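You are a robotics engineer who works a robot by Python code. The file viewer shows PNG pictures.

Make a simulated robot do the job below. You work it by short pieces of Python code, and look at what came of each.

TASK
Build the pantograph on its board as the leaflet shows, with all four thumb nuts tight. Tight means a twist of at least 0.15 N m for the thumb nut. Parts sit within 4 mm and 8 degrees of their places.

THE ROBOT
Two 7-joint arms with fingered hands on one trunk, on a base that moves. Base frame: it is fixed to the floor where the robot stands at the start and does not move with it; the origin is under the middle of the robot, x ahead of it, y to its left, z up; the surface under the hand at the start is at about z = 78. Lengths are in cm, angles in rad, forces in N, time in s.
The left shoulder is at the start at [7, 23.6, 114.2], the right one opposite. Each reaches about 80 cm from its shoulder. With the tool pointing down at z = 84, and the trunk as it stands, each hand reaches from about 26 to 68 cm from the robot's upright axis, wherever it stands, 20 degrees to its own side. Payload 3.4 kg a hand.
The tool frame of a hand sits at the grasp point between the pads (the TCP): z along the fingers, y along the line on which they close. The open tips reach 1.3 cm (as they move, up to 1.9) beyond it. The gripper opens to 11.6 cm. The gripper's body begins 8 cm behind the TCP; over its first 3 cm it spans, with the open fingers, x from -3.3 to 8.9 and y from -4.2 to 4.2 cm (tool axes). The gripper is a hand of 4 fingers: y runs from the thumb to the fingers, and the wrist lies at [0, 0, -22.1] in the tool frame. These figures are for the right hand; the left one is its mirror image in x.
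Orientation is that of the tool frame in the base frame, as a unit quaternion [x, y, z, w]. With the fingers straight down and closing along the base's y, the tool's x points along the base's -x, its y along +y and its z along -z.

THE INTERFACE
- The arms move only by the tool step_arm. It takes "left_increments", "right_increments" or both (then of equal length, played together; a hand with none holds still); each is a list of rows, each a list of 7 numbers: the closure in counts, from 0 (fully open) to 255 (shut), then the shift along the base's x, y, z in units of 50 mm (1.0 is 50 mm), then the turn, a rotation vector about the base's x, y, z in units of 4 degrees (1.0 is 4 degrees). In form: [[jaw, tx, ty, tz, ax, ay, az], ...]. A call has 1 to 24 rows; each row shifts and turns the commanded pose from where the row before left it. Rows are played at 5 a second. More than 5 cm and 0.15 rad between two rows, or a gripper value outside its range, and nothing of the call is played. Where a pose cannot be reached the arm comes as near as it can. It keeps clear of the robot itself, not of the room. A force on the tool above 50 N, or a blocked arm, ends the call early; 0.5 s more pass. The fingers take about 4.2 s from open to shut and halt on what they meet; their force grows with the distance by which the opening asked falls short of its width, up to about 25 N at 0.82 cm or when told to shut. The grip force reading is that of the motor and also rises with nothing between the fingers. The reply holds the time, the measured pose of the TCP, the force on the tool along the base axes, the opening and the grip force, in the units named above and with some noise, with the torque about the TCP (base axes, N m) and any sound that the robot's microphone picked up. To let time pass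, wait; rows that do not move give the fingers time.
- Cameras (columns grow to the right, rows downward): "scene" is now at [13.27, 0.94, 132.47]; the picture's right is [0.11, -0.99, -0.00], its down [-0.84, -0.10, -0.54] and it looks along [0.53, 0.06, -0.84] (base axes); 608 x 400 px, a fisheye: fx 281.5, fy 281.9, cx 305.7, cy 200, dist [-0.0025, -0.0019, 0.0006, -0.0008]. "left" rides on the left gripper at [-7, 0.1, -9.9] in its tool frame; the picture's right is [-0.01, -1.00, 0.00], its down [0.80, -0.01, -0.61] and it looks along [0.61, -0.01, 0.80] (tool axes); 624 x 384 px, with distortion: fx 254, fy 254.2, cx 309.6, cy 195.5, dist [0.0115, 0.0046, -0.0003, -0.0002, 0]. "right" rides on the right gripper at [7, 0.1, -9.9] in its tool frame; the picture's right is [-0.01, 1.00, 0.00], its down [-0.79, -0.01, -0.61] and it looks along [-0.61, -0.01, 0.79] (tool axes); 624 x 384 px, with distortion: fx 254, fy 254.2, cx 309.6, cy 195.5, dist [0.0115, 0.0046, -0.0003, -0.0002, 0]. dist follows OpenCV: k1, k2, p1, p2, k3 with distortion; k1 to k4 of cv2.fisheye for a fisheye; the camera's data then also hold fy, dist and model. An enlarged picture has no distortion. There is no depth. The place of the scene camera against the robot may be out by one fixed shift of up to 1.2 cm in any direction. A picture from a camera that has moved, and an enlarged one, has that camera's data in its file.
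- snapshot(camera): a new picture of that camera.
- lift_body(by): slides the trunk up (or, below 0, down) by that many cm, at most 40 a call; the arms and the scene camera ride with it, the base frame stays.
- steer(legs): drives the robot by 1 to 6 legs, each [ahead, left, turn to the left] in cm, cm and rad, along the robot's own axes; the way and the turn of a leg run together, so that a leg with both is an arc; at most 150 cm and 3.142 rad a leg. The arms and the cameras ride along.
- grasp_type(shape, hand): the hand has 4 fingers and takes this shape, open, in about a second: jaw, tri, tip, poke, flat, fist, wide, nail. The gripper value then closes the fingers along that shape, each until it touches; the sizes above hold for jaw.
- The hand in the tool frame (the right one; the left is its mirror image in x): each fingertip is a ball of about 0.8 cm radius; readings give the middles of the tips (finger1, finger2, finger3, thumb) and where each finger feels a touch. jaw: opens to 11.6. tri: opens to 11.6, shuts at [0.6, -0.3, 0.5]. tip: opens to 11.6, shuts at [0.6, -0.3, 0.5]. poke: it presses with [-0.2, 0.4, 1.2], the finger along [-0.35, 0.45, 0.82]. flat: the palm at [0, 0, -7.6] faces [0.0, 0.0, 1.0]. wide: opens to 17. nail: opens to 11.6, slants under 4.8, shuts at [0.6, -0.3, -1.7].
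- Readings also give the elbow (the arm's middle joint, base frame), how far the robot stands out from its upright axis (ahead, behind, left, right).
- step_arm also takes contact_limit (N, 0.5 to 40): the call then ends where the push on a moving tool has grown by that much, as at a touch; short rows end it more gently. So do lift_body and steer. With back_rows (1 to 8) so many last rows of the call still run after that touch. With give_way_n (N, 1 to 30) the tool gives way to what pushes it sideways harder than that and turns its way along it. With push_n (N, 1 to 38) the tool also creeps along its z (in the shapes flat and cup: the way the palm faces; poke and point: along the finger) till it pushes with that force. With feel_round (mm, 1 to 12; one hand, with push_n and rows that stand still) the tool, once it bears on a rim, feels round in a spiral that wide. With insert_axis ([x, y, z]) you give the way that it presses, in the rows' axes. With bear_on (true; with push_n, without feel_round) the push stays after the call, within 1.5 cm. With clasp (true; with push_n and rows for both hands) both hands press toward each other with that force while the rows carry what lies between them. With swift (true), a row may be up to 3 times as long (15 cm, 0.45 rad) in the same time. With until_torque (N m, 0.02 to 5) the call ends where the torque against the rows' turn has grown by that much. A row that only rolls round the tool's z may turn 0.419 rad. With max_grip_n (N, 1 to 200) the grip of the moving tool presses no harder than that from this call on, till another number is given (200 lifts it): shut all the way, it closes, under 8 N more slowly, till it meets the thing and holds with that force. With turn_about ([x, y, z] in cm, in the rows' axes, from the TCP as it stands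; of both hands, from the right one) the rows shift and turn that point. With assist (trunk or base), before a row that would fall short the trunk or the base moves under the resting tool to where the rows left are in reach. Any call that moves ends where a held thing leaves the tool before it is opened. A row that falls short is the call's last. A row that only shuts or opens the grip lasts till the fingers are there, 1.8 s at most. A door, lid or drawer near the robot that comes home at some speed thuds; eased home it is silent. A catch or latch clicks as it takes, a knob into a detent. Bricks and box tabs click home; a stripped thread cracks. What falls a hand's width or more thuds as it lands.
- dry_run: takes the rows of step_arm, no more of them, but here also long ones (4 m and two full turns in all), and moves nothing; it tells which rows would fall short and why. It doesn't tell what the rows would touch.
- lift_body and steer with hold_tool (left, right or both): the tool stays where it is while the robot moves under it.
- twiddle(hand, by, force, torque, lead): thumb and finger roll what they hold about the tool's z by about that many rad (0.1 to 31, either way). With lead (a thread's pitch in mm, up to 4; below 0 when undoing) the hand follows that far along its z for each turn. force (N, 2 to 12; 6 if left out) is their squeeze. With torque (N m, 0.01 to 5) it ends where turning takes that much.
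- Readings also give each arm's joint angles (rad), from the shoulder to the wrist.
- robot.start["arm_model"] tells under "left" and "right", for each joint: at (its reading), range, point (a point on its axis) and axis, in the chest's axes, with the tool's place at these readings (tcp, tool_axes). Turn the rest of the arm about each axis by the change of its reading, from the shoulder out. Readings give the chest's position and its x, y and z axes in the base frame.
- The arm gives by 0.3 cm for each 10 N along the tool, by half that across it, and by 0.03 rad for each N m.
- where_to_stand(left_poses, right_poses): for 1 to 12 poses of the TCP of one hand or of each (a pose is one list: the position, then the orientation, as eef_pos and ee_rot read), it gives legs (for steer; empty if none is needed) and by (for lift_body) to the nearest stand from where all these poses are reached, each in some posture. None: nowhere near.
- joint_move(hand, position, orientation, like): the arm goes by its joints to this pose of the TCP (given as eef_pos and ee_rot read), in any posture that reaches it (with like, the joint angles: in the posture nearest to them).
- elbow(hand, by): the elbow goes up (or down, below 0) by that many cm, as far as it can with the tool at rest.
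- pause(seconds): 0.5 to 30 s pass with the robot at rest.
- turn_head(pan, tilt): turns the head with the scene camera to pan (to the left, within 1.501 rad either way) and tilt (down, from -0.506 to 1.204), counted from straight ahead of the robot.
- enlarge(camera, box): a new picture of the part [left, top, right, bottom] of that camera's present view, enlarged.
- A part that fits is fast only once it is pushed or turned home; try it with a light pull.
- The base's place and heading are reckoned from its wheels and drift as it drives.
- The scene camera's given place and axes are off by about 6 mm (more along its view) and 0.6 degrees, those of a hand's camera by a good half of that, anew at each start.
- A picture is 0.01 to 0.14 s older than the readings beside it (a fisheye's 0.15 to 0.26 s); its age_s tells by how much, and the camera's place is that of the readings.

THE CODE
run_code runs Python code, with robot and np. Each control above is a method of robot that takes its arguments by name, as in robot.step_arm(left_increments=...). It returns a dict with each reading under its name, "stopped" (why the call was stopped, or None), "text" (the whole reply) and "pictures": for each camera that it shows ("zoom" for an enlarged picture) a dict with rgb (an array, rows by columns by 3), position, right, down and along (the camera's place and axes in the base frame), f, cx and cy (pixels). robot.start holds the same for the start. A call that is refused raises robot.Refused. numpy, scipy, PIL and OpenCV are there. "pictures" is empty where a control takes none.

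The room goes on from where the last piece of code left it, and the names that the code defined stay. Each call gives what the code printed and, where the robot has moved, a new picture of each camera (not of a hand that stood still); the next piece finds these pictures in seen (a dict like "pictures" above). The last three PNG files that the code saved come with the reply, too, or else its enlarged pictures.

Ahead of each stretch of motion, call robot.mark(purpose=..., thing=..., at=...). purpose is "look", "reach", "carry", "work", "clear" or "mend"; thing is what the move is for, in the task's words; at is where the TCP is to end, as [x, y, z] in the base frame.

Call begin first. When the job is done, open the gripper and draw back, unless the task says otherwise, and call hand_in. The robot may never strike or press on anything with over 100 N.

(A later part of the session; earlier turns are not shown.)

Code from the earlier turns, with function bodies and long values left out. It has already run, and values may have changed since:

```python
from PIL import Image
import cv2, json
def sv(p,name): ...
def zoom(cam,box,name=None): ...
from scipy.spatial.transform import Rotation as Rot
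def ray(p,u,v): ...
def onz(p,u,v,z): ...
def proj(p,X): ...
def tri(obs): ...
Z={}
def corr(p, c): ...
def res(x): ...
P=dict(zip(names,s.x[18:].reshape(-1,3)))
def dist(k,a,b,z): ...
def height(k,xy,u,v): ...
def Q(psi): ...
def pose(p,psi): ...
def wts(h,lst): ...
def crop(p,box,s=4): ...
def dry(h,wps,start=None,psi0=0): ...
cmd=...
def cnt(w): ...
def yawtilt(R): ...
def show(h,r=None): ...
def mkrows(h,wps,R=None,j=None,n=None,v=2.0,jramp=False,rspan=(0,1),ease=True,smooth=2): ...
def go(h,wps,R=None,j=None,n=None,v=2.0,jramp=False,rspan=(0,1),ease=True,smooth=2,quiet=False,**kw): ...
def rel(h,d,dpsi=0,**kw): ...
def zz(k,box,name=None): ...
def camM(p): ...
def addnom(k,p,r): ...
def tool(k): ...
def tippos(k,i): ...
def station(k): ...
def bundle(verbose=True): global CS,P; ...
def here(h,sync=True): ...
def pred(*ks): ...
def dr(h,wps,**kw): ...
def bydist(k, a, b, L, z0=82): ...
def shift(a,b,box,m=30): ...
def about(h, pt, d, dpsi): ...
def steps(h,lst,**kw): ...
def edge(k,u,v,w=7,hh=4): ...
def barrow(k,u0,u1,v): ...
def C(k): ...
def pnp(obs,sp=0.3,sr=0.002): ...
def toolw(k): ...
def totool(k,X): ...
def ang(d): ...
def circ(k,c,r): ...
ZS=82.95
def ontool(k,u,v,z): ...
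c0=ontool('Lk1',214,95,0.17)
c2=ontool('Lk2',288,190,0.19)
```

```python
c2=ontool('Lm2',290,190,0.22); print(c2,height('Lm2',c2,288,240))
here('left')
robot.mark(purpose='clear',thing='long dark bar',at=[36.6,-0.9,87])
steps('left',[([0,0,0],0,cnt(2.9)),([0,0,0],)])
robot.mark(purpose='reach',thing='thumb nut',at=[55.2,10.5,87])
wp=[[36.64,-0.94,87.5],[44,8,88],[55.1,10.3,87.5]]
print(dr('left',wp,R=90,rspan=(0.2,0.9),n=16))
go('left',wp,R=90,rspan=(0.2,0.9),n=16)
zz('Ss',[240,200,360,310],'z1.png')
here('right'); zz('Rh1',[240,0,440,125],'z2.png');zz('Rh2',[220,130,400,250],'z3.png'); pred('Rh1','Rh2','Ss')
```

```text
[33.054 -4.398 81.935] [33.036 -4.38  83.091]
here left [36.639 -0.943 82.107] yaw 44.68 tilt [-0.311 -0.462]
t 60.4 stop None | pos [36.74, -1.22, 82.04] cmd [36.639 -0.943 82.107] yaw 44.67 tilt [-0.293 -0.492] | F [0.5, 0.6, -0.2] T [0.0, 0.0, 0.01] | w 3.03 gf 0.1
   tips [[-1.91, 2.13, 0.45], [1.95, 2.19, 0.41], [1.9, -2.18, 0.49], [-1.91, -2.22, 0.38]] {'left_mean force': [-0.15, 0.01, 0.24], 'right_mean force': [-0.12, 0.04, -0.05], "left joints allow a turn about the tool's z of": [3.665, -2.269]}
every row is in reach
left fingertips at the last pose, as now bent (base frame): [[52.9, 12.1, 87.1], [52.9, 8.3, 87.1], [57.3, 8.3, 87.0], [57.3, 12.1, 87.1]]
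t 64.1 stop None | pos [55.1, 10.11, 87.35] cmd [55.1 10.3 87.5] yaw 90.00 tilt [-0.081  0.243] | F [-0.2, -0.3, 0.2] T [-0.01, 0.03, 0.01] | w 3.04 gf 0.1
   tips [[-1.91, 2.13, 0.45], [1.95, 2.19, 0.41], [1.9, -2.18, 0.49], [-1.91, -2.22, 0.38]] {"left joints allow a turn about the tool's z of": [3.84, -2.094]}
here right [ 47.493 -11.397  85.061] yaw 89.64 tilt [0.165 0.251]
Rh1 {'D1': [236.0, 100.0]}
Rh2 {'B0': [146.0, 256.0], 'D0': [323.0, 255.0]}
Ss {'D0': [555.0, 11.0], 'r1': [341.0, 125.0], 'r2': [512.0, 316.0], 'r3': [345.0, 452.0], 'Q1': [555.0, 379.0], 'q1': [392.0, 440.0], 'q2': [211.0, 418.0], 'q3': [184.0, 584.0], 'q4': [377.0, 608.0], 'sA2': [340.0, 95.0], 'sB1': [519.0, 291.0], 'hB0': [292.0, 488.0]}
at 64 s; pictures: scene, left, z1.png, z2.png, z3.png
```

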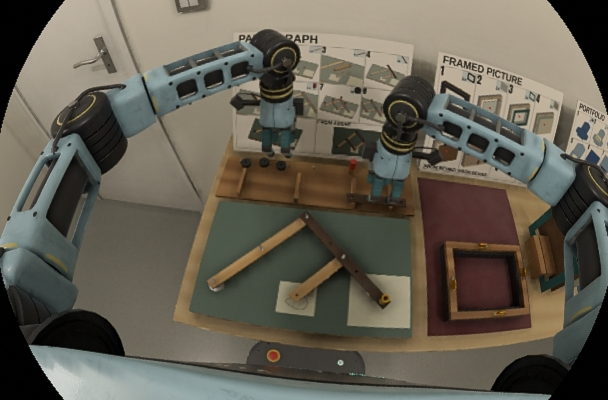

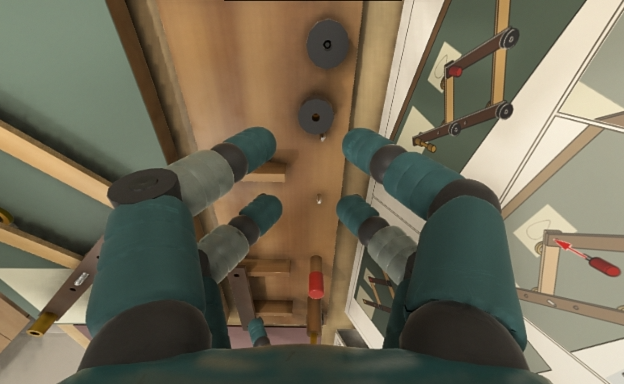

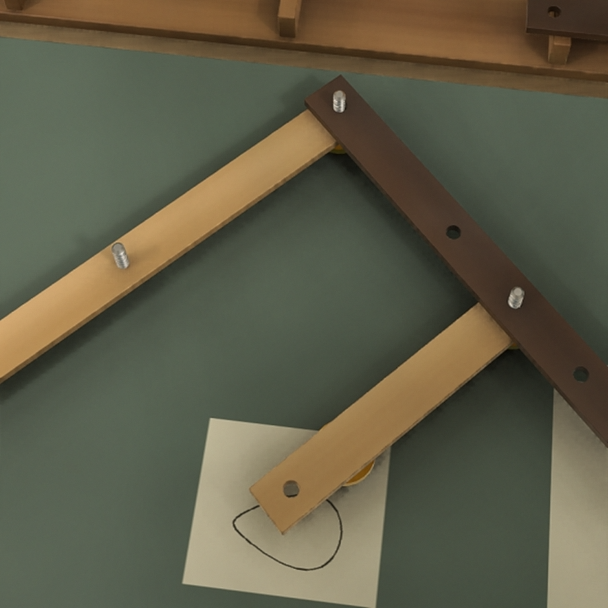

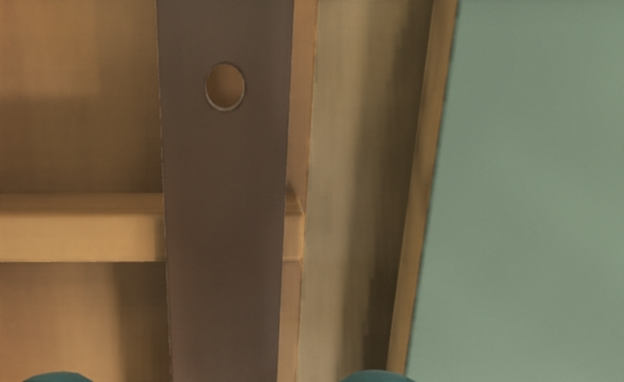

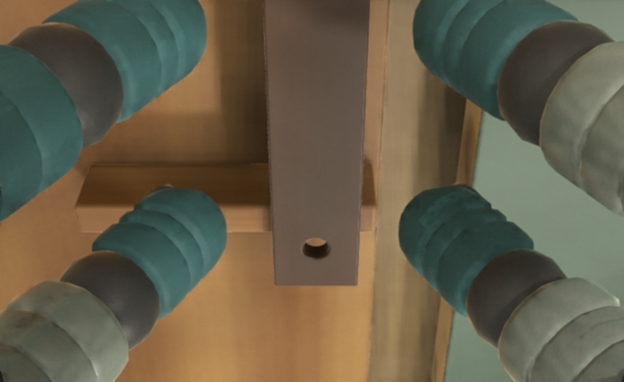

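```python
pnp([('Ss','q2',210,418),('Ss','q3',183,583)],sp=0.05)
P['sA1']=onz(C('Ss'),118,248,ZS); P['hB0']=onz(C('Ss'),291,489,81.37); P['sB1']=onz(C('Ss'),518,293,ZS); P['sA2']=onz(C('Ss'),339,95,ZS)
print(P['sA1'],(P['sA2']+P['Pt'])/2,P['hB0'],P['sB1'],P['sA2'],np.linalg.norm((P['sA1']-P['hB0'])[:2]),ang(P['sA1']-P['hB0']))
pnp([('Rh1','D1',225,86),('Rh2','D0',316,248)],sp=0.2)
cmd['right']['p'],cmd['right']['R']=toolw('Rh1'); print(cmd['right']['p'])
robot.mark(purpose='reach',thing='short dark bar',at=[47.3,-11.2,81.2])
go('right',[[47.3,-11.2,83.5],[47.3,-11.2,81.22]],R=89.4,n=7,contact_limit=4)
here('right',False)
zz('Ri1',[240,0,440,125],'z1.png');zz('Ri2',[215,150,415,275],'z2.png'); pred('Ri1','Ri2')
```

```text
pnp Ss world shift [-0.003 -0.006  0.002] rot deg [-0.027  0.01  -0.01 ] res [ 0.3 -0.4 -0.2  0.5]
[33.105 10.988 82.95 ] [33.117 11.013 82.752] [25.138  3.216 81.37 ] [32.938 -4.608 82.95 ] [40.851  3.131 82.95 ] 11.130169772587797 44.28815588204937
pnp Rh world shift [-0.16   0.173  0.026] rot deg [ 0.015  0.013 -0.001] res [ 0.1  0.1 -0.   0. ]
[ 47.331 -11.222  85.089]
t 66.3 stop None | pos [47.45, -11.2, 81.33] cmd [ 47.3  -11.2   81.22] yaw 89.68 tilt [0.082 0.405] | F [0.3, -0.1, 0.2] T [0.0, 0.01, -0.04] | w 2.91 gf 0.1
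   tips [[1.89, 2.28, 0.55], [-1.92, 2.1, 0.47], [-1.89, -2.24, 0.51], [1.94, -2.26, 0.54]] {"right joints allow a turn about the tool's z of": [1.92, -4.014]}
here right [ 47.329 -11.225  81.233] yaw 89.64 tilt [0.143 0.267]
Ri1 {'D1': [227.0, 119.0]}
Ri2 {'B0': [98.0, 302.0], 'D0': [301.0, 301.0]}
at 66 s; pictures: scene, right, z1.png, z2.png
```

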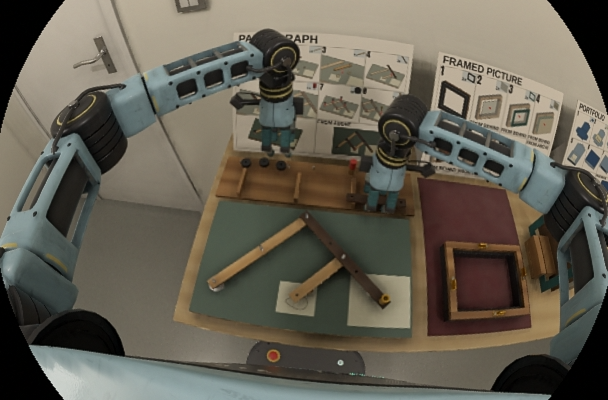

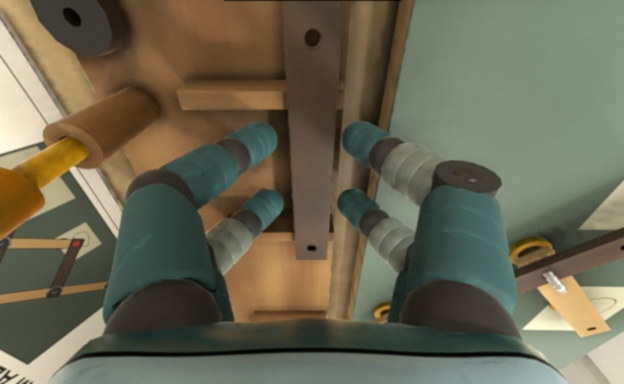

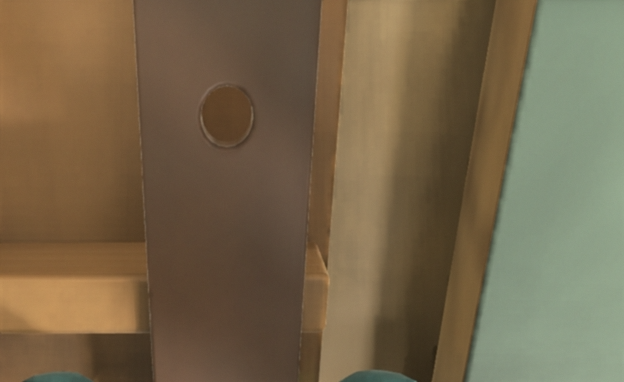

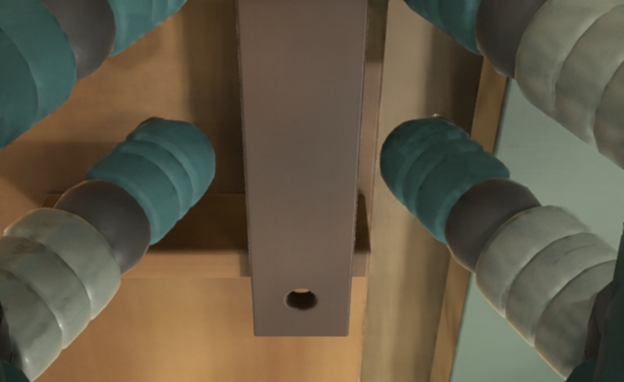

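```python
pnp([('Ri1','D1',227,115.5),('Ri2','D0',301,299)],sp=0.2)
cmd['right']['p'],cmd['right']['R']=toolw('Ri1'); print(totool('Ri1',P['D0']),totool('Ri1',P['D1']))
r=steps('right',[([0,0,-0.06],0,255),([0,0,0],),([0,0,0],)],max_grip_n=12)
wp=[[47.3,-11.2,86.5],[38,-2,86.5],[29.325,7.3,86],[29.325,7.3,84.1]]
print(dr('right',wp,R=44.29,rspan=(0.2,0.85),n=20))
```

```text
pnp Ri world shift [0.002 0.027 0.03 ] rot deg [ 0.004 -0.     0.013] res [-0.1 -0.   0.1  0. ]
[-5.231  0.014  0.299] [5.806 0.062 0.235]
t 67.6 stop None | pos [47.54, -11.3, 81.21] cmd [ 47.33  -11.197  81.204] yaw 89.51 tilt [0.083 0.405] | F [-1.0, -0.2, 0.4] T [-0.01, -0.01, 0.0] | w 1.71 gf 11.9
   tips [[1.91, 1.56, 0.46], [-1.95, 1.58, 0.41], [-1.84, -1.45, 0.39], [1.88, -1.46, 0.36]] {'left_mean force': [0.01, -0.16, -0.38], 'right_mean force': [0.11, 0.08, -0.02], 'right_touch': [[1.94, 1.01, 0.37], [-1.87, 1.06, 0.36], [-1.91, -1.0, 0.38], [1.91, -0.97, 0.41]], "right joints allow a turn about the tool's z of": [1.92, -4.014]}
every row is in reach
right fingertips at the last pose, as now bent (base frame): [[27.0, 7.2, 83.7], [29.7, 9.8, 83.7], [31.8, 7.6, 83.7], [29.1, 4.9, 83.7]]
at 68 s; pictures: scene, right
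```

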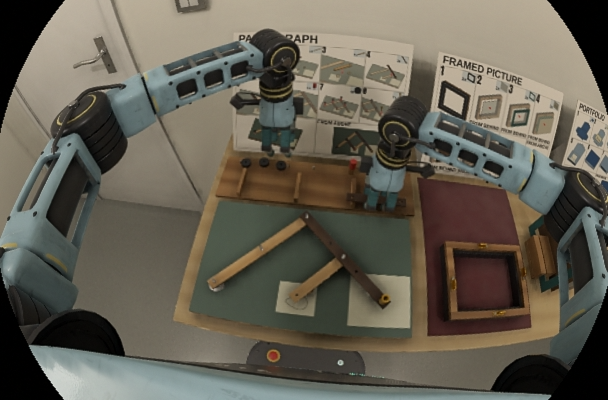

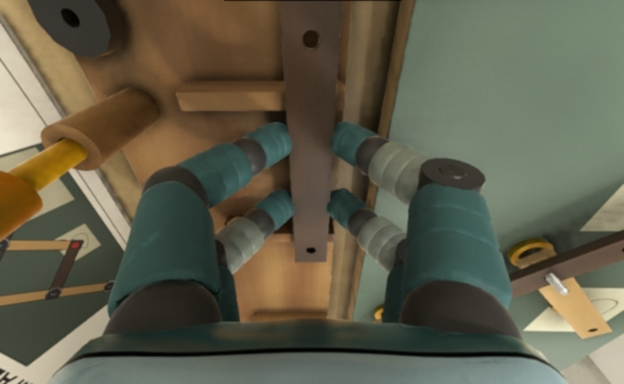

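```python
robot.mark(purpose='carry',thing='short dark bar',at=[29.3,7.3,82.0])
wp=[[47.3,-11.2,86.5],[36,0.4,86.5],[30.58,6.02,84.6]]
go('right',wp,R=44.29,rspan=(0.2,0.95),n=18)
here('right',False)
zz('Rj1',[240,0,440,125],'z1.png');zz('Rj2',[260,190,400,280],'z2.png'); zz('St',[225,215,325,325],'z3.png'); pred('Rj1','Rj2','St')
```

```text
t 71.6 stop None | pos [30.66, 5.87, 84.82] cmd [30.58  6.02 84.6 ] yaw 43.79 tilt [-0.298  0.127] | F [1.0, -0.5, -0.4] T [0.0, 0.03, 0.01] | w 1.78 gf 11.8
   tips [[1.91, 1.5, 0.38], [-1.87, 1.48, 0.37], [-1.84, -1.45, 0.39], [1.88, -1.46, 0.36]] {'right_touch': [[1.9, 0.97, 0.35], [-1.89, 1.05, 0.38], [-1.84, -1.02, 0.46], [1.94, -0.95, 0.42]], "right joints allow a turn about the tool's z of": [0.524, -5.585]}
here right [30.607  5.77  84.755] yaw 43.87 tilt [-0.396  0.003]
Rj1 {'r3': [183.0, 99.0], 'q1': [68.0, 49.0], 'q2': [357.0, 355.0], 'hB0': [352.0, 97.0]}
Rj2 {'sA1': [360.0, 180.0]}
St {'r1': [482.0, 30.0], 'r3': [486.0, 373.0], 'q1': [535.0, 360.0], 'q2': [346.0, 337.0], 'q3': [318.0, 511.0], 'q4': [520.0, 536.0], 'hB0': [431.0, 412.0], 'sA1': [250.0, 160.0]}
at 72 s; pictures: scene, right, z1.png, z2.png, z3.png
```

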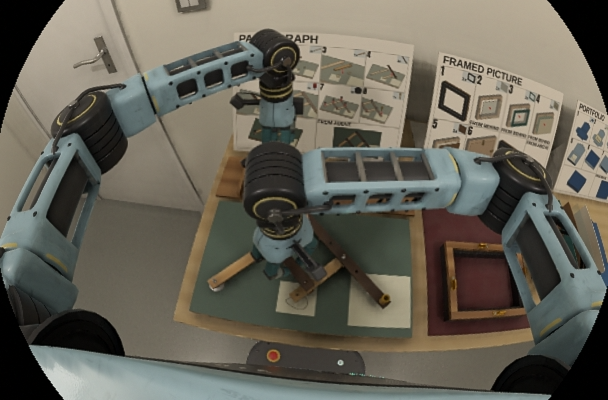

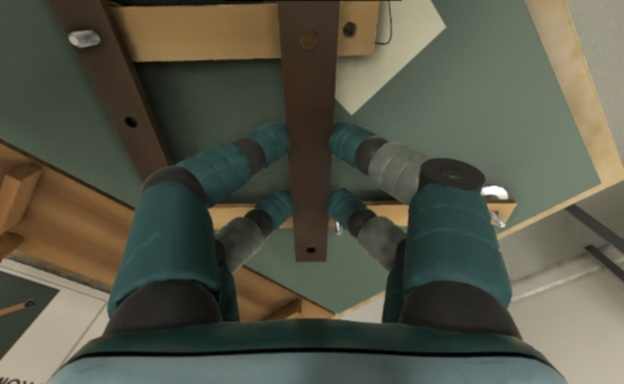

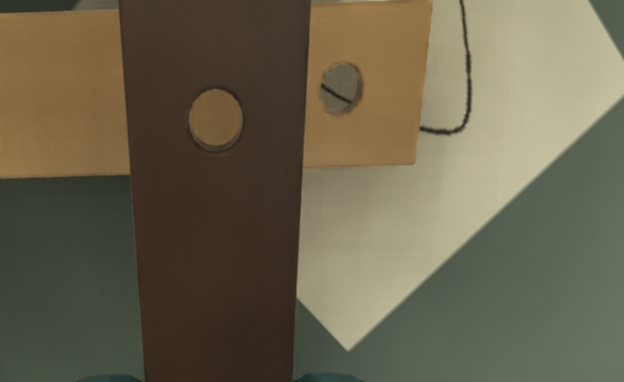

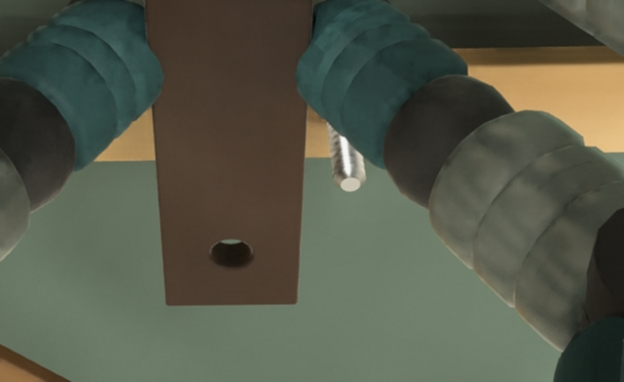

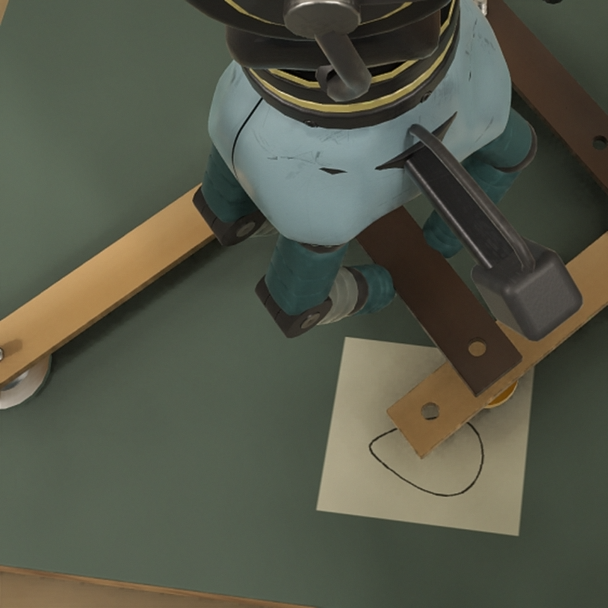

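```python
zz('Rj3',[390,0,494,64],'z1.png'); zz('Rj4',[290,270,394,334],'z2.png'); zz('Rj5',[40,5,144,69],'z3.png'); pred('Rj3','Rj4','Rj5')
```

```text
Rj3 {'q3': [353.0, 172.0]}
Rj4 {'TL': [298.0, 264.0]}
Rj5 {'r2': [476.0, 182.0], 'sB1': [262.0, 221.0]}
at 72 s; pictures: z1.png, z2.png, z3.png
```

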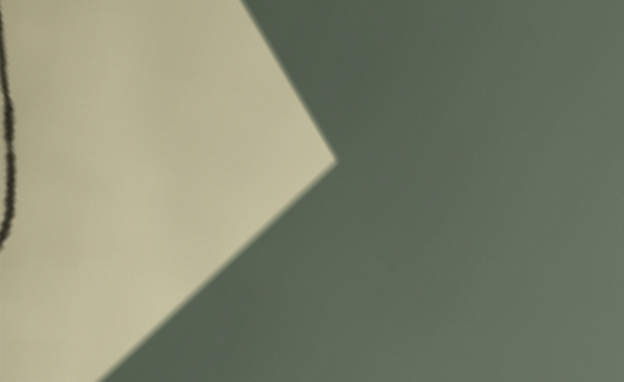

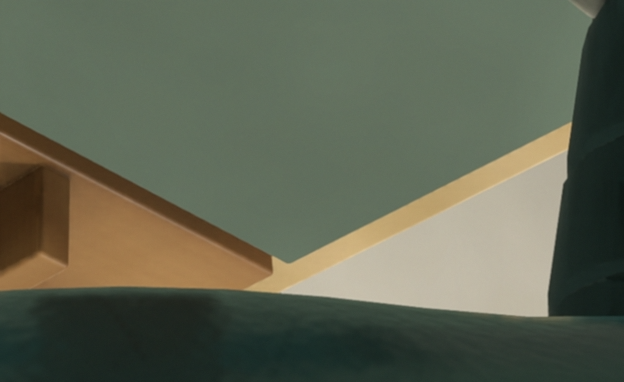

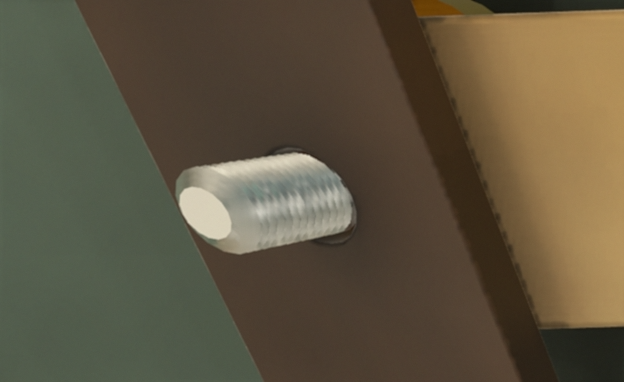

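```python
pnp([('Rj1','q2',348,351),('Rj3','q3',337,161),('Rj4','TL',289,263)],sp=0.2)
for n,a,b in[('sB1',('Rj5',205,212),(518,293)),('sA1',('Rj2',350,185),(118,248)),('hB0',('Rj1',341,88),(291,489))]:
    X,e=tri([(C(a[0]),*a[1:]),(C('Ss'),*b)]); print(n,X,np.array(e))
print(tri([(C('Rj1'),216,120),(C('St'),478,349)]),toolw('Rj1')[0])
zz('Rj6',[60,0,260,125],'z1.png')
here('left',False); zz('Ln1',[0,200,150,345],'z2.png'); pred('Ln1')
```

```text
pnp Rj world shift [-0.059  0.176 -0.027] rot deg [ 0.018 -0.015  0.023] res [ 0.6  0.3 -0.2 -0.1 -0.1  0. ]
sB1 [32.838 -4.56  83.279] [0.033 0.033]
sA1 [33.047 10.933 83.168] [0.029 0.029]
hB0 [25.128  3.198 81.381] [0.019 0.019]
(array([26.355,  1.775, 85.498]), [np.float64(0.06562042596985758), np.float64(0.06562042596985984)]) [30.548  5.951 84.731]
here left [55.015 10.506 87.458] yaw 90.04 tilt [-0.115  0.263]
Ln1 {'A2t': [604.0, 114.0], 'r1': [408.0, 18.0], 'r2': [282.0, 166.0], 'r3': [18.0, 50.0], 'Q1': [256.0, 186.0], 'q1': [85.0, 78.0], 'Q2': [9.0, 182.0], 'sA2': [361.0, 74.0], 'sB1': [233.0, 224.0]}
at 72 s; pictures: z1.png, z2.png
```

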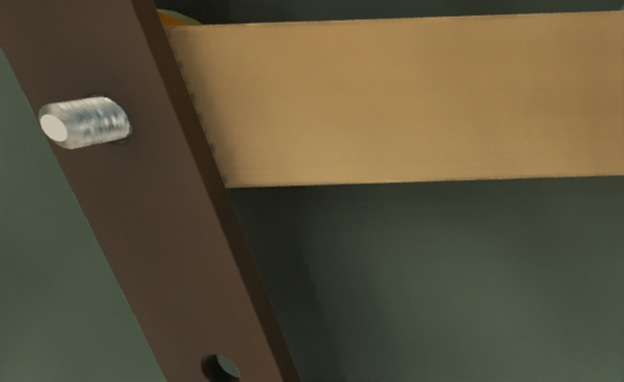

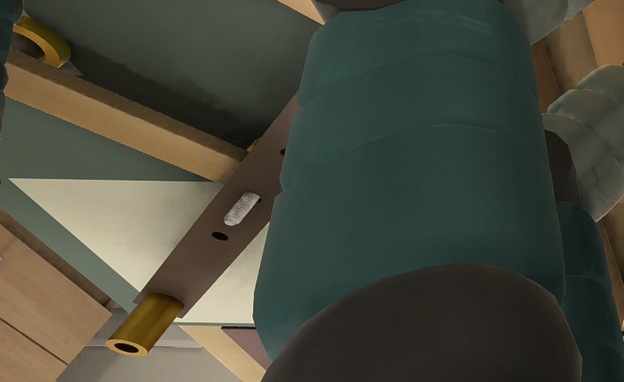

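```python
def vedge(k,u,v,w=7,hh=5):
    im=Z[k]['rgb'].astype(float)[int(v)-w:int(v)+w+1,u-hh:u+hh+1].mean(1); g=np.linalg.norm(np.diff(im,axis=0),axis=1)
    i=g.argmax(); a=max(0,i-2);b=min(len(g),i+3); return int(v)-w+0.5+(np.arange(a,b)*g[a:b]).sum()/g[a:b].sum()
for k,u,v0,v1 in[('Rj6',240,24,187),('Rj6',300,22,186),('Rj6',400,18,183),('Rj6',500,15,180),('Rj6',590,11,177)]:
    a,b=vedge(k,u,v0),vedge(k,u,v1); A=onz(C(k),u,a,81.37);B=onz(C(k),u,b,81.37); n=np.array([.7071,.7071,0]); print(u,round(a,1),round(b,1),A@n,B@n,(B-A)@n)
h=ontool('Lg1',312,202,0.175); print('post over bar',h,height('Lg1',h,311,266))
zz('Rj7',[460,170,624,260],'z1.png'); pred('Rj7')
zz('Su',[320,225,400,315],'z2.png'); pred('Su')
zz('Ln2',[20,235,124,299],'z3.png'); pred('Ln2')
```

```text
240 23.3 186.9 19.024910631043532 21.060407280754646 2.035496649711116
300 21.3 185.1 19.022987823387727 21.06059449601504 2.0376066726273097
400 17.7 181.8 19.01825073465599 21.055540150062694 2.0372894154067063
500 14.3 178.7 19.015781018601672 21.052821123917234 2.0370401053155613
590 11.3 175.6 19.013439014434468 21.046993145043366 2.0335541306089002
post over bar [25.496 18.971 81.601] [25.505 18.979 82.828]
Rj7 {'BL': [537.0, 67.0], 'Pt': [167.0, 233.0]}
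Su {'r2': [178.0, 219.0], 'Q1': [232.0, 298.0], 'q1': [26.0, 374.0], 'q4': [7.0, 586.0], 'sB1': [186.0, 190.0]}
Ln2 {'r2': [455.0, 169.0], 'Q1': [395.0, 214.0], 'sB1': [343.0, 300.0]}
at 72 s; pictures: z1.png, z2.png, z3.png
```

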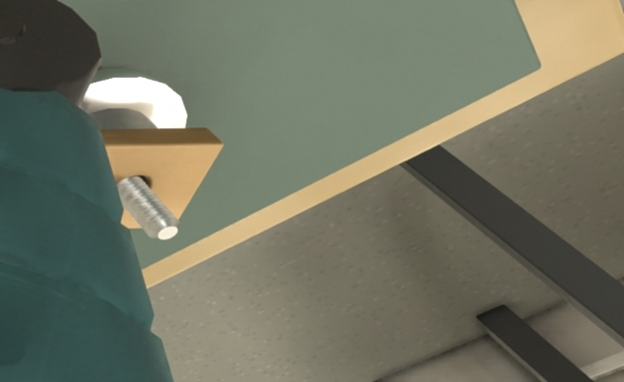

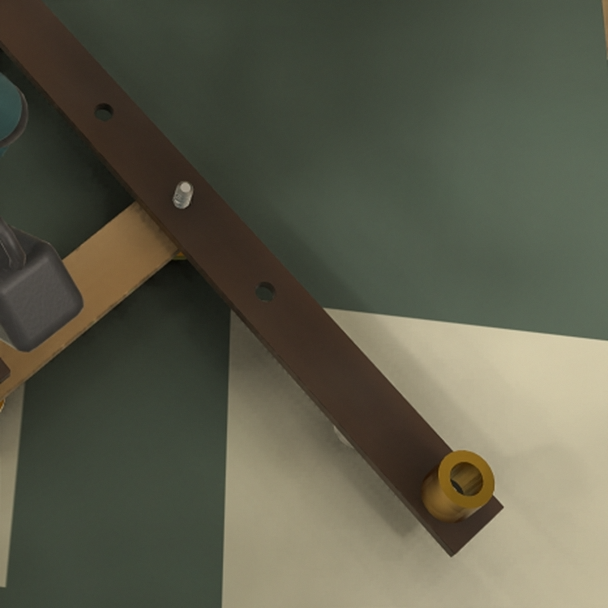

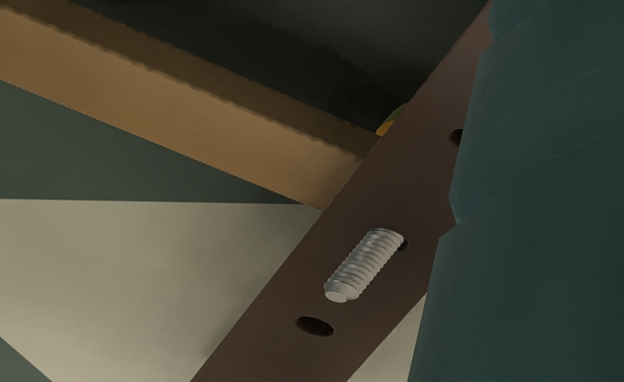

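```python
n=np.array([.7,-.714,0])
for z in(81.77,82.1):
    print(z,[round(onz(C('Rj5'),u,v,z)@n,3) for u,v in[(77,3),(260,376),(370,3),(512,376)]],onz(C('Rj5'),311,196,z),onz(C('Su'),182,199,z))
print([round(onz(C('Rj5'),u,v,81.37)@n,3) for u,v in[(416,18),(538,328)]])
print(tri([(C('Rj6'),221,374),(C('Su'),104,112)]))
print(tri([(C('Rj5'),205,212),(C('Su'),186,188)]))
for z in (81.37,81.6):
    print('B end',onz(C('Rj1'),432,2,z),onz(C('Rj1'),415,164,z),onz(C('St'),423,457,z),onz(C('St'),387,413,z))
zz('Rj8',[20,0,200,170],'z1.png')
zz('Sv',[285,270,330,315],'z2.png')
zz('Ln3',[0,190,104,254],'z3.png'); pred('Ln3','Rj8','Sv')
```

```text
81.77 [np.float64(27.613), np.float64(27.627), np.float64(25.577), np.float64(25.639)] [33.143 -4.746 81.77 ] [33.09  -4.605 81.77 ]
82.1 [np.float64(27.352), np.float64(27.366), np.float64(25.367), np.float64(25.427)] [32.957 -4.598 82.1  ] [32.96  -4.572 82.1  ]
[np.float64(25.544), np.float64(25.532)]
(array([35.551, -2.006, 82.189]), [np.float64(0.004167454937516664), np.float64(0.004167454937511833)])
(array([32.869, -4.556, 83.271]), [np.float64(0.007604656810693639), np.float64(0.007604656810688583)])
B end [23.6    3.336 81.37 ] [24.987  4.743 81.37 ] [23.619  3.308 81.37 ] [24.936  4.743 81.37 ]
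B end [23.635  3.3   81.6  ] [24.999  4.682 81.6  ] [23.573  3.295 81.6  ] [24.884  4.724 81.6  ]
Ln3 {'q1': [124.0, 238.0]}
Rj8 {'r2': [285.0, 77.0], 'q1': [599.0, 30.0], 'sB1': [201.0, 92.0]}
Sv {'r2': [595.0, 22.0], 'r3': [310.0, 254.0], 'q1': [390.0, 233.0], 'q2': [82.0, 195.0], 'q3': [35.0, 478.0], 'q4': [365.0, 519.0], 'hB0': [220.0, 317.0]}
at 72 s; pictures: z1.png, z2.png, z3.png
```

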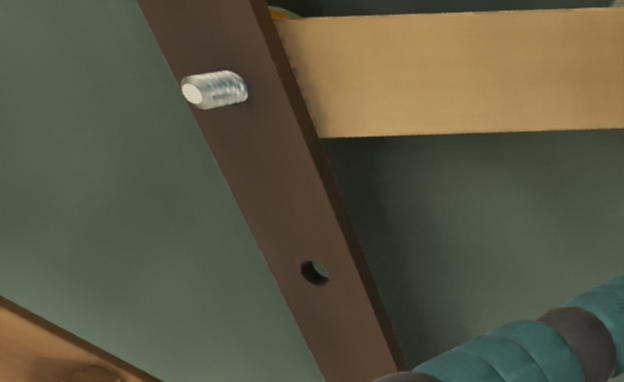

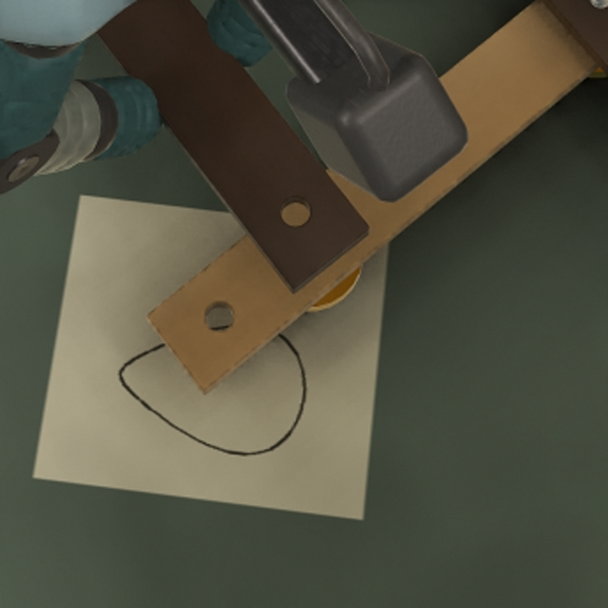

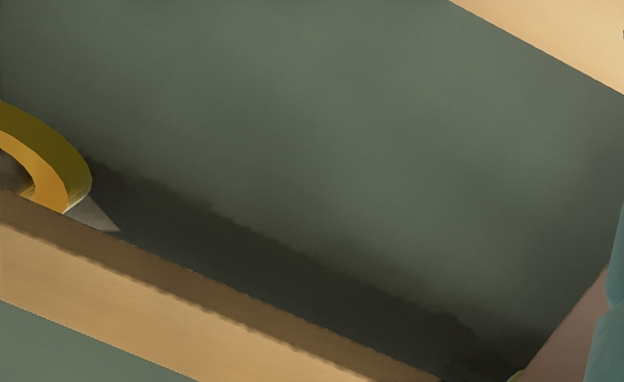

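```python
def overlay(k,polys,name,s=1):
    im=cv2.resize(Z[k]['rgb'],None,fx=s,fy=s,interpolation=cv2.INTER_CUBIC); im=np.ascontiguousarray(np.clip(255*(im/255.)**0.7,0,255).astype(np.uint8))
    for pts,col in polys:
        uv=np.array([proj(C(k),X) for X in pts]); cv2.polylines(im,[np.round(((uv+0.5)*s-0.5)*16).astype(np.int32)],True,col,1,cv2.LINE_AA,4)
    Image.fromarray(im).save(name)
def cir(c,r,z=None): 
    c=np.array(c,float); 
    if z is not None: c[2]=z
    return [c+[r*np.cos(a),r*np.sin(a),0] for a in np.linspace(0,6.283,48)]
def bar(a,b,z,e0=1.2,e1=1.2):
    a=np.array([*a[:2],z]);b=np.array([*b[:2],z]);u=(b-a)/np.linalg.norm(b-a);n=np.array([-u[1],u[0],0])*1.005
    return [a-e0*u+n,b+e1*u+n,b+e1*u-n,a-e0*u-n]
pnp([('Ln3','q1',120,231),('Ln1','Q2',9,179)],sp=0.15)
G=(0,255,0);Rr=(255,0,0);Bl=(0,120,255)
polys=[(cir(P[n],1.225,z),G) for n in('r2','r3') for z in(79.95,80.32)]+[(bar(P['hB0'],P['sB1'],81.37),Rr),(bar(P['sA2'],P['sB1'],81.77,1.2,3),Bl)]
overlay('Rj6',polys,'z1.png');
zz('Ln4',[0,200,150,300]); overlay('Ln4',polys,'z2.png')
zz('Sw',[325,240,365,280]); overlay('Sw',polys,'z3.png')
```

```text
pnp Ln world shift [ 0.084 -0.069  0.036] rot deg [-0.054  0.036 -0.015] res [ 0.4 -0.  -0.9  0.2]
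at 72 s; pictures: z1.png, z2.png, z3.png
```

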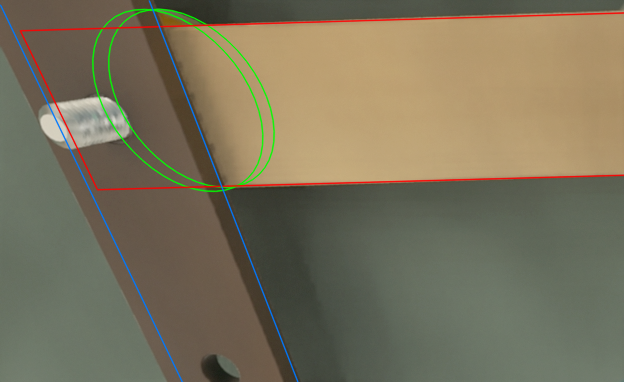

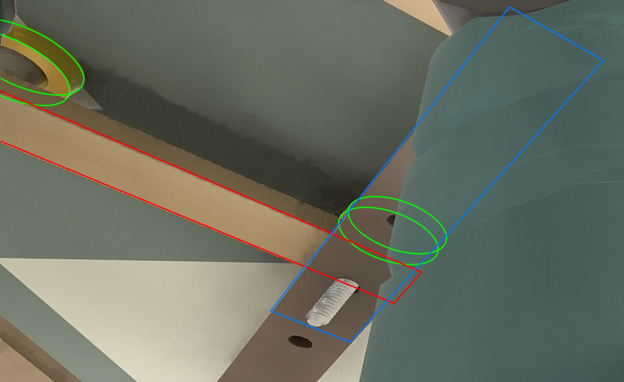

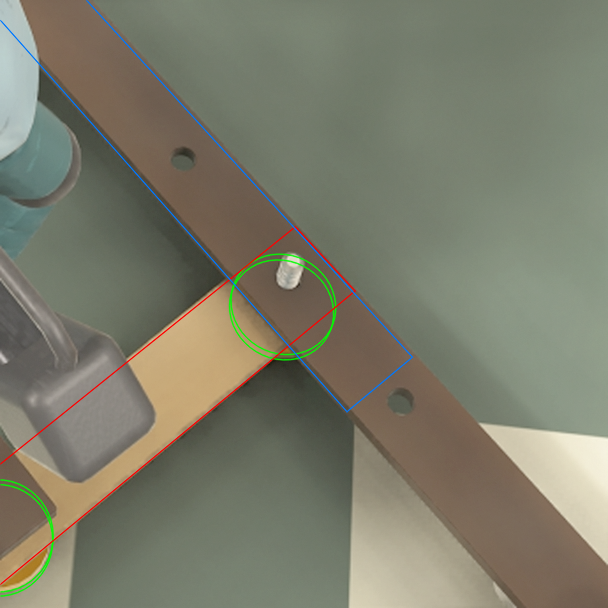

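```python
d1=ontool('Rj1',216,120,0.17); d0=ontool('Rj2',231,253,0.17); print(d0,d1,np.linalg.norm(d0-d1),ang(d0-d1))
a1=onz(C('Rj2'),350,185,82.95); b0=onz(C('Rj1'),341,88,81.37); print(a1,b0,np.linalg.norm((a1-b0)[:2]),ang(a1-b0))
n=np.array([.714,.7,0])
print('A edges',onz(C('Rj2'),580,62,81.36)@n,onz(C('Rj2'),610,153,81.36)@n,onz(C('Rj2'),318,158,81.36)@n,onz(C('Rj2'),130,161,81.36)@n,P['sA1']@n,P['Pt']@n,a1@n)
barrow('Rj2',163,299,253);barrow('Rj1',127,304,120);
zz('Ln5',[0,90,150,240],'z1.png'); pred('Ln5')
```

```text
[34.343  9.57  84.537] [26.434  1.905 84.587] 11.013495312328123 44.10380492445531
[33.215 11.111 82.95 ] [25.122  3.181 81.37 ] 11.330179814316557 44.413552835426536
A edges 30.366083957234398 32.4312901438008 32.44383057435919 32.446610758149056 31.328668850086327 31.35056182403352 31.493196073555087
Rj2 253 161.7 299.1 [34.408  9.622 84.466] tool [-5.327 -0.032  0.241]
Rj1 120 126.3 304.6 [26.432  1.893 84.685] tool [ 5.78  -0.07   0.073]
Ln5 {'A1t': [485.0, 54.0], 'r1': [391.0, 294.0], 'r3': [16.0, 325.0], 'q1': [80.0, 353.0], 'sA2': [345.0, 348.0]}
at 72 s; pictures: z1.png
```

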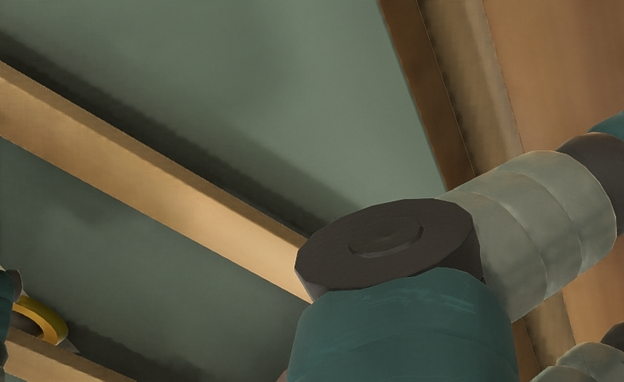

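```python
cmd['right']['p'],cmd['right']['R']=toolw('Rj1')
d0=ontool('Rj2',231,253,0.2); a1=onz(C('Rj2'),350,185,83.1); P['sA1r']=a1; P['hB0']=b0
d=about('right',d0,[*(a1-d0)[:2],-0.75],0.27); print(d,a1)
p0=cmd['right']['p']
go('right',[p0+d*[1,1,0.6],p0+d],R=Rot.from_euler('z',0.27,degrees=True)*cmd['right']['R'],n=5)
here('right',False)
zz('Rk1',[240,0,440,125],'z1.png');zz('Rk2',[240,190,380,280],'z2.png'); zz('Rk3',[240,270,344,334],'z3.png'); pred('Rk1','Rk2','Rk3')
```

```text
[-1.229  1.374 -0.75 ] [33.122 10.987 83.1  ]
t 73.0 stop None | pos [29.39, 7.42, 83.97] cmd [29.319  7.325 83.981] yaw 43.79 tilt [-0.404  0.084] | F [0.3, 0.6, -0.6] T [-0.02, 0.0, -0.01] | w 1.78 gf 11.9
   tips [[1.91, 1.5, 0.38], [-1.87, 1.48, 0.37], [-1.84, -1.45, 0.39], [1.88, -1.46, 0.36]] {'right_touch': [[1.91, 0.99, 0.39], [-1.83, 1.01, 0.49], [-1.92, -1.01, 0.4], [1.85, -0.93, 0.29]], "right joints allow a turn about the tool's z of": [0.524, -5.585]}
here right [29.334  7.326 83.811] yaw 43.93 tilt [-0.501  0.065]
Rk1 {'r3': [44.0, 93.0], 'q2': [256.0, 366.0], 'q3': [543.0, 83.0], 'hB0': [215.0, 88.0]}
Rk2 {'sA1': [318.0, 219.0], 'sA1r': [317.0, 227.0]}
Rk3 {'TL': [494.0, 311.0]}
at 73 s; pictures: scene, right, z1.png, z2.png, z3.png
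```

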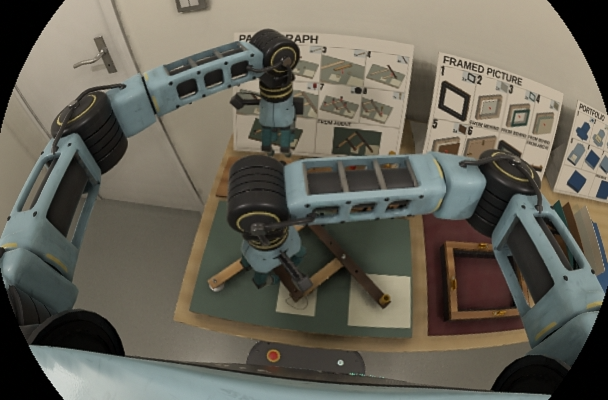

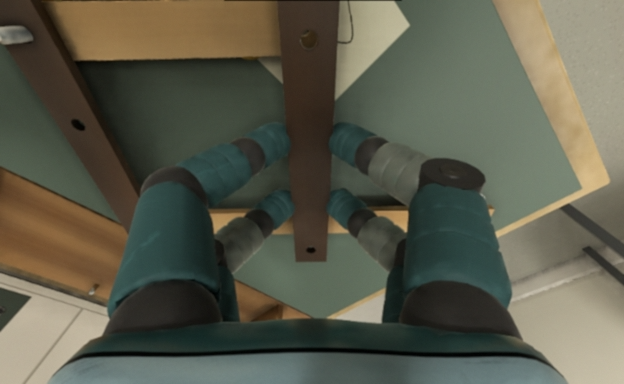

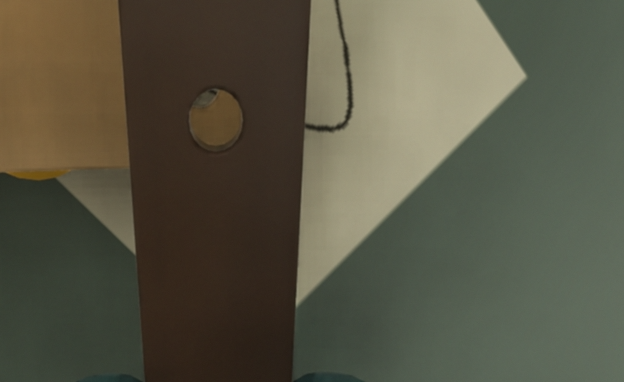

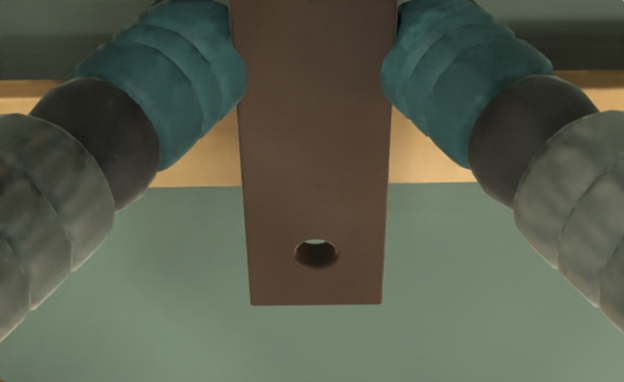

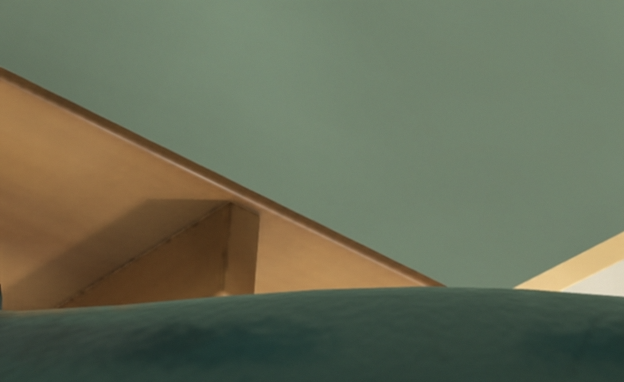

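```python
pnp([('Rk1','q2',244.1,358.9),('Rk1','q3',527,76),('Rk3','TL',482.2,303.8)],sp=0.2)
d1=ontool('Rk1',216,120,0.17); d0=ontool('Rk2',316,253,0.2); print(d0,d1,P['sA1r']-d0,P['hB0']-d1)
n=np.array([.714,.7,0])
for z in(81.36,81.5): print('A far edge',onz(C('Rk2'),200,vedge('Rk2',200,186),z)@n,onz(C('Rk2'),420,vedge('Rk2',420,183),z)@n,onz(C('Rj2'),318,vedge('Rj2',318,158),z)@n, d0@n)
zz('Ln6',[0,60,130,140],'z1.png'); pred('Ln6'); print(proj(C('L_now'),P['sA1']))
```

```text
pnp Rk world shift [-0.078  0.213  0.118] rot deg [-0.012  0.045  0.008] res [-0.3  0.3  0.3 -0.1  0.  -0.2]
[33.059 11.187 83.691] [25.136  3.488 83.789] [ 0.062 -0.2   -0.591] [-0.014 -0.306 -2.419]
A far edge 32.394036090002785 32.39730732495774 32.42104979348994 31.43489863052132
A far edge 32.25165814568424 32.25489367615745 32.2846751906159 31.43489863052132
Ln6 {}
[-70.972 128.854]
at 73 s; pictures: z1.png
```

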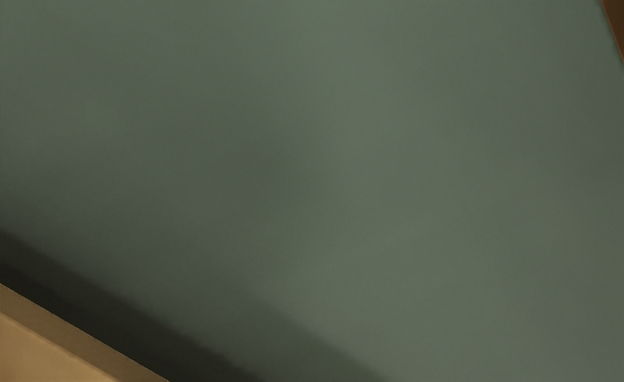

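```python
cmd['right']['p'],cmd['right']['R']=toolw('Rk1')
steps('right',[([0.04,-0.23,-0.05],),([0,0,-0.05],)])
here('right',False)
zz('Rl1',[240,0,440,125],'z1.png');zz('Rl2',[240,190,380,280],'z2.png'); zz('Rl3',[240,270,344,334],'z3.png'); pred('Rl1','Rl2','Rl3')
def line(k,pts):
    return np.polyfit([u for u,v in pts],[vedge(k,u,v,w=14,hh=0) for u,v in pts],1)
def corner(k,l1,l2):
    a,b=line(k,l1),line(k,l2); u=(b[1]-a[1])/(a[0]-b[0]); return u,a[0]*u+a[1]
```

```text
t 73.8 stop None | pos [29.47, 7.13, 83.82] cmd [29.288  7.307 83.824] yaw 43.79 tilt [-0.404  0.084] | F [0.5, -0.5, 0.2] T [0.04, 0.02, -0.08] | w 1.78 gf 12.3
   tips [[1.91, 1.5, 0.38], [-1.87, 1.48, 0.37], [-1.84, -1.45, 0.39], [1.88, -1.46, 0.36]] {'right_touch': [[1.93, 0.96, 0.33], [-1.92, 1.04, 0.51], [-1.83, -1.01, 0.39], [1.91, -0.98, 0.42]], "right joints allow a turn about the tool's z of": [0.524, -5.585]}
here right [29.349  7.218 83.85 ] yaw 43.91 tilt [-0.482  0.148]
Rl1 {'r3': [50.0, 98.0], 'q2': [260.0, 368.0], 'q3': [547.0, 87.0], 'hB0': [221.0, 93.0]}
Rl2 {'sA1': [324.0, 220.0], 'sA1r': [323.0, 228.0]}
Rl3 {'TL': [499.0, 309.0]}
at 74 s; pictures: scene, right, z1.png, z2.png, z3.png
```

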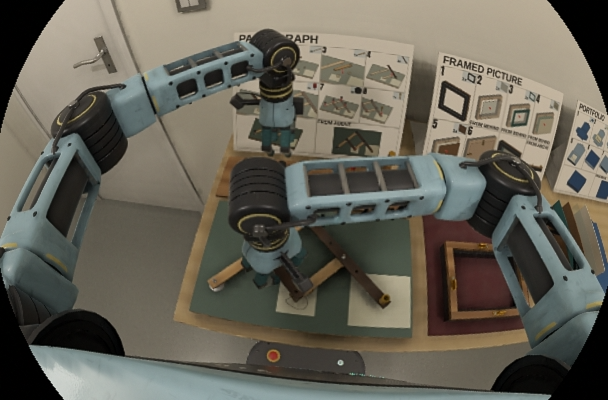

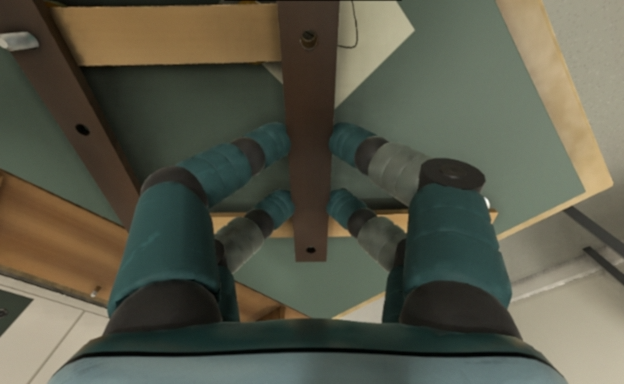

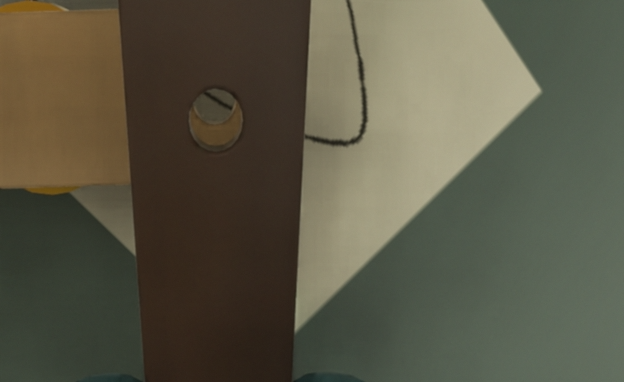

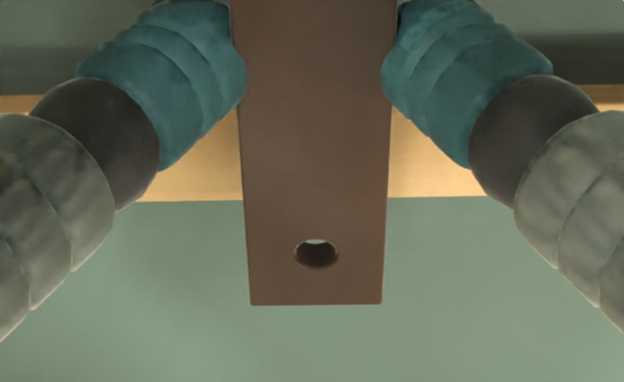

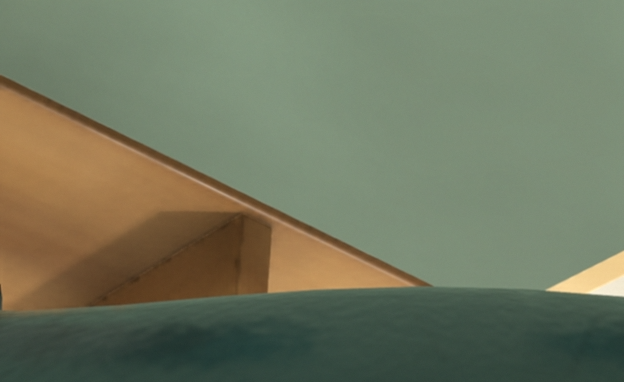

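```python
pnp([('Rl1','q2',256.1,372.3),('Rl1','q3',542,91),('Rl3','TL',495.4,316.8)],sp=0.2)
d1=ontool('Rl1',216,120,0.17); d0=ontool('Rl2',316,253,0.2); e0=P['sA1r']-d0; print(d0,d1,e0,P['hB0']-d1)
cmd['right']['p'],cmd['right']['R']=toolw('Rl1')
if np.linalg.norm(e0[:2])<0.12:
    steps('right',[([e0[0]*0.6,e0[1]*0.6,-0.1],),([0,0,-0.12],),([0,0,-0.12],),([0,0,-0.15],),([0,0,-0.2],),([0,0,-0.3],),([0,0,-0.3],),([0,0,-0.25],)],contact_limit=3)
    here('right',False)
    zz('Rm1',[240,0,440,125],'z1.png');zz('Rm2',[240,190,380,280],'z2.png')
```

```text
pnp Rl world shift [-0.076  0.039 -0.087] rot deg [-0.037  0.055 -0.028] res [-0.3  0.1  0.3  0.1 -0.  -0.2]
[33.08  10.897 83.526] [25.149  3.204 83.615] [ 0.041  0.09  -0.426] [-0.027 -0.022 -2.245]
t 75.8 stop None | pos [29.61, 7.24, 82.21] cmd [29.29   7.302 82.215] yaw 43.79 tilt [-0.404  0.084] | F [0.0, -1.1, 0.3] T [-0.01, -0.03, -0.03] | w 1.78 gf 12.2
   tips [[1.91, 1.5, 0.38], [-1.87, 1.48, 0.37], [-1.84, -1.45, 0.39], [1.88, -1.46, 0.36]] {'right_touch': [[1.84, 1.05, 0.36], [-1.89, 0.96, 0.43], [-1.88, -1.0, 0.34], [1.91, -0.98, 0.35]], "right joints allow a turn about the tool's z of": [0.698, -5.585]}
here right [29.349  7.159 82.24 ] yaw 43.98 tilt [-0.508  0.058]
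at 76 s; pictures: scene, right, z1.png, z2.png
```

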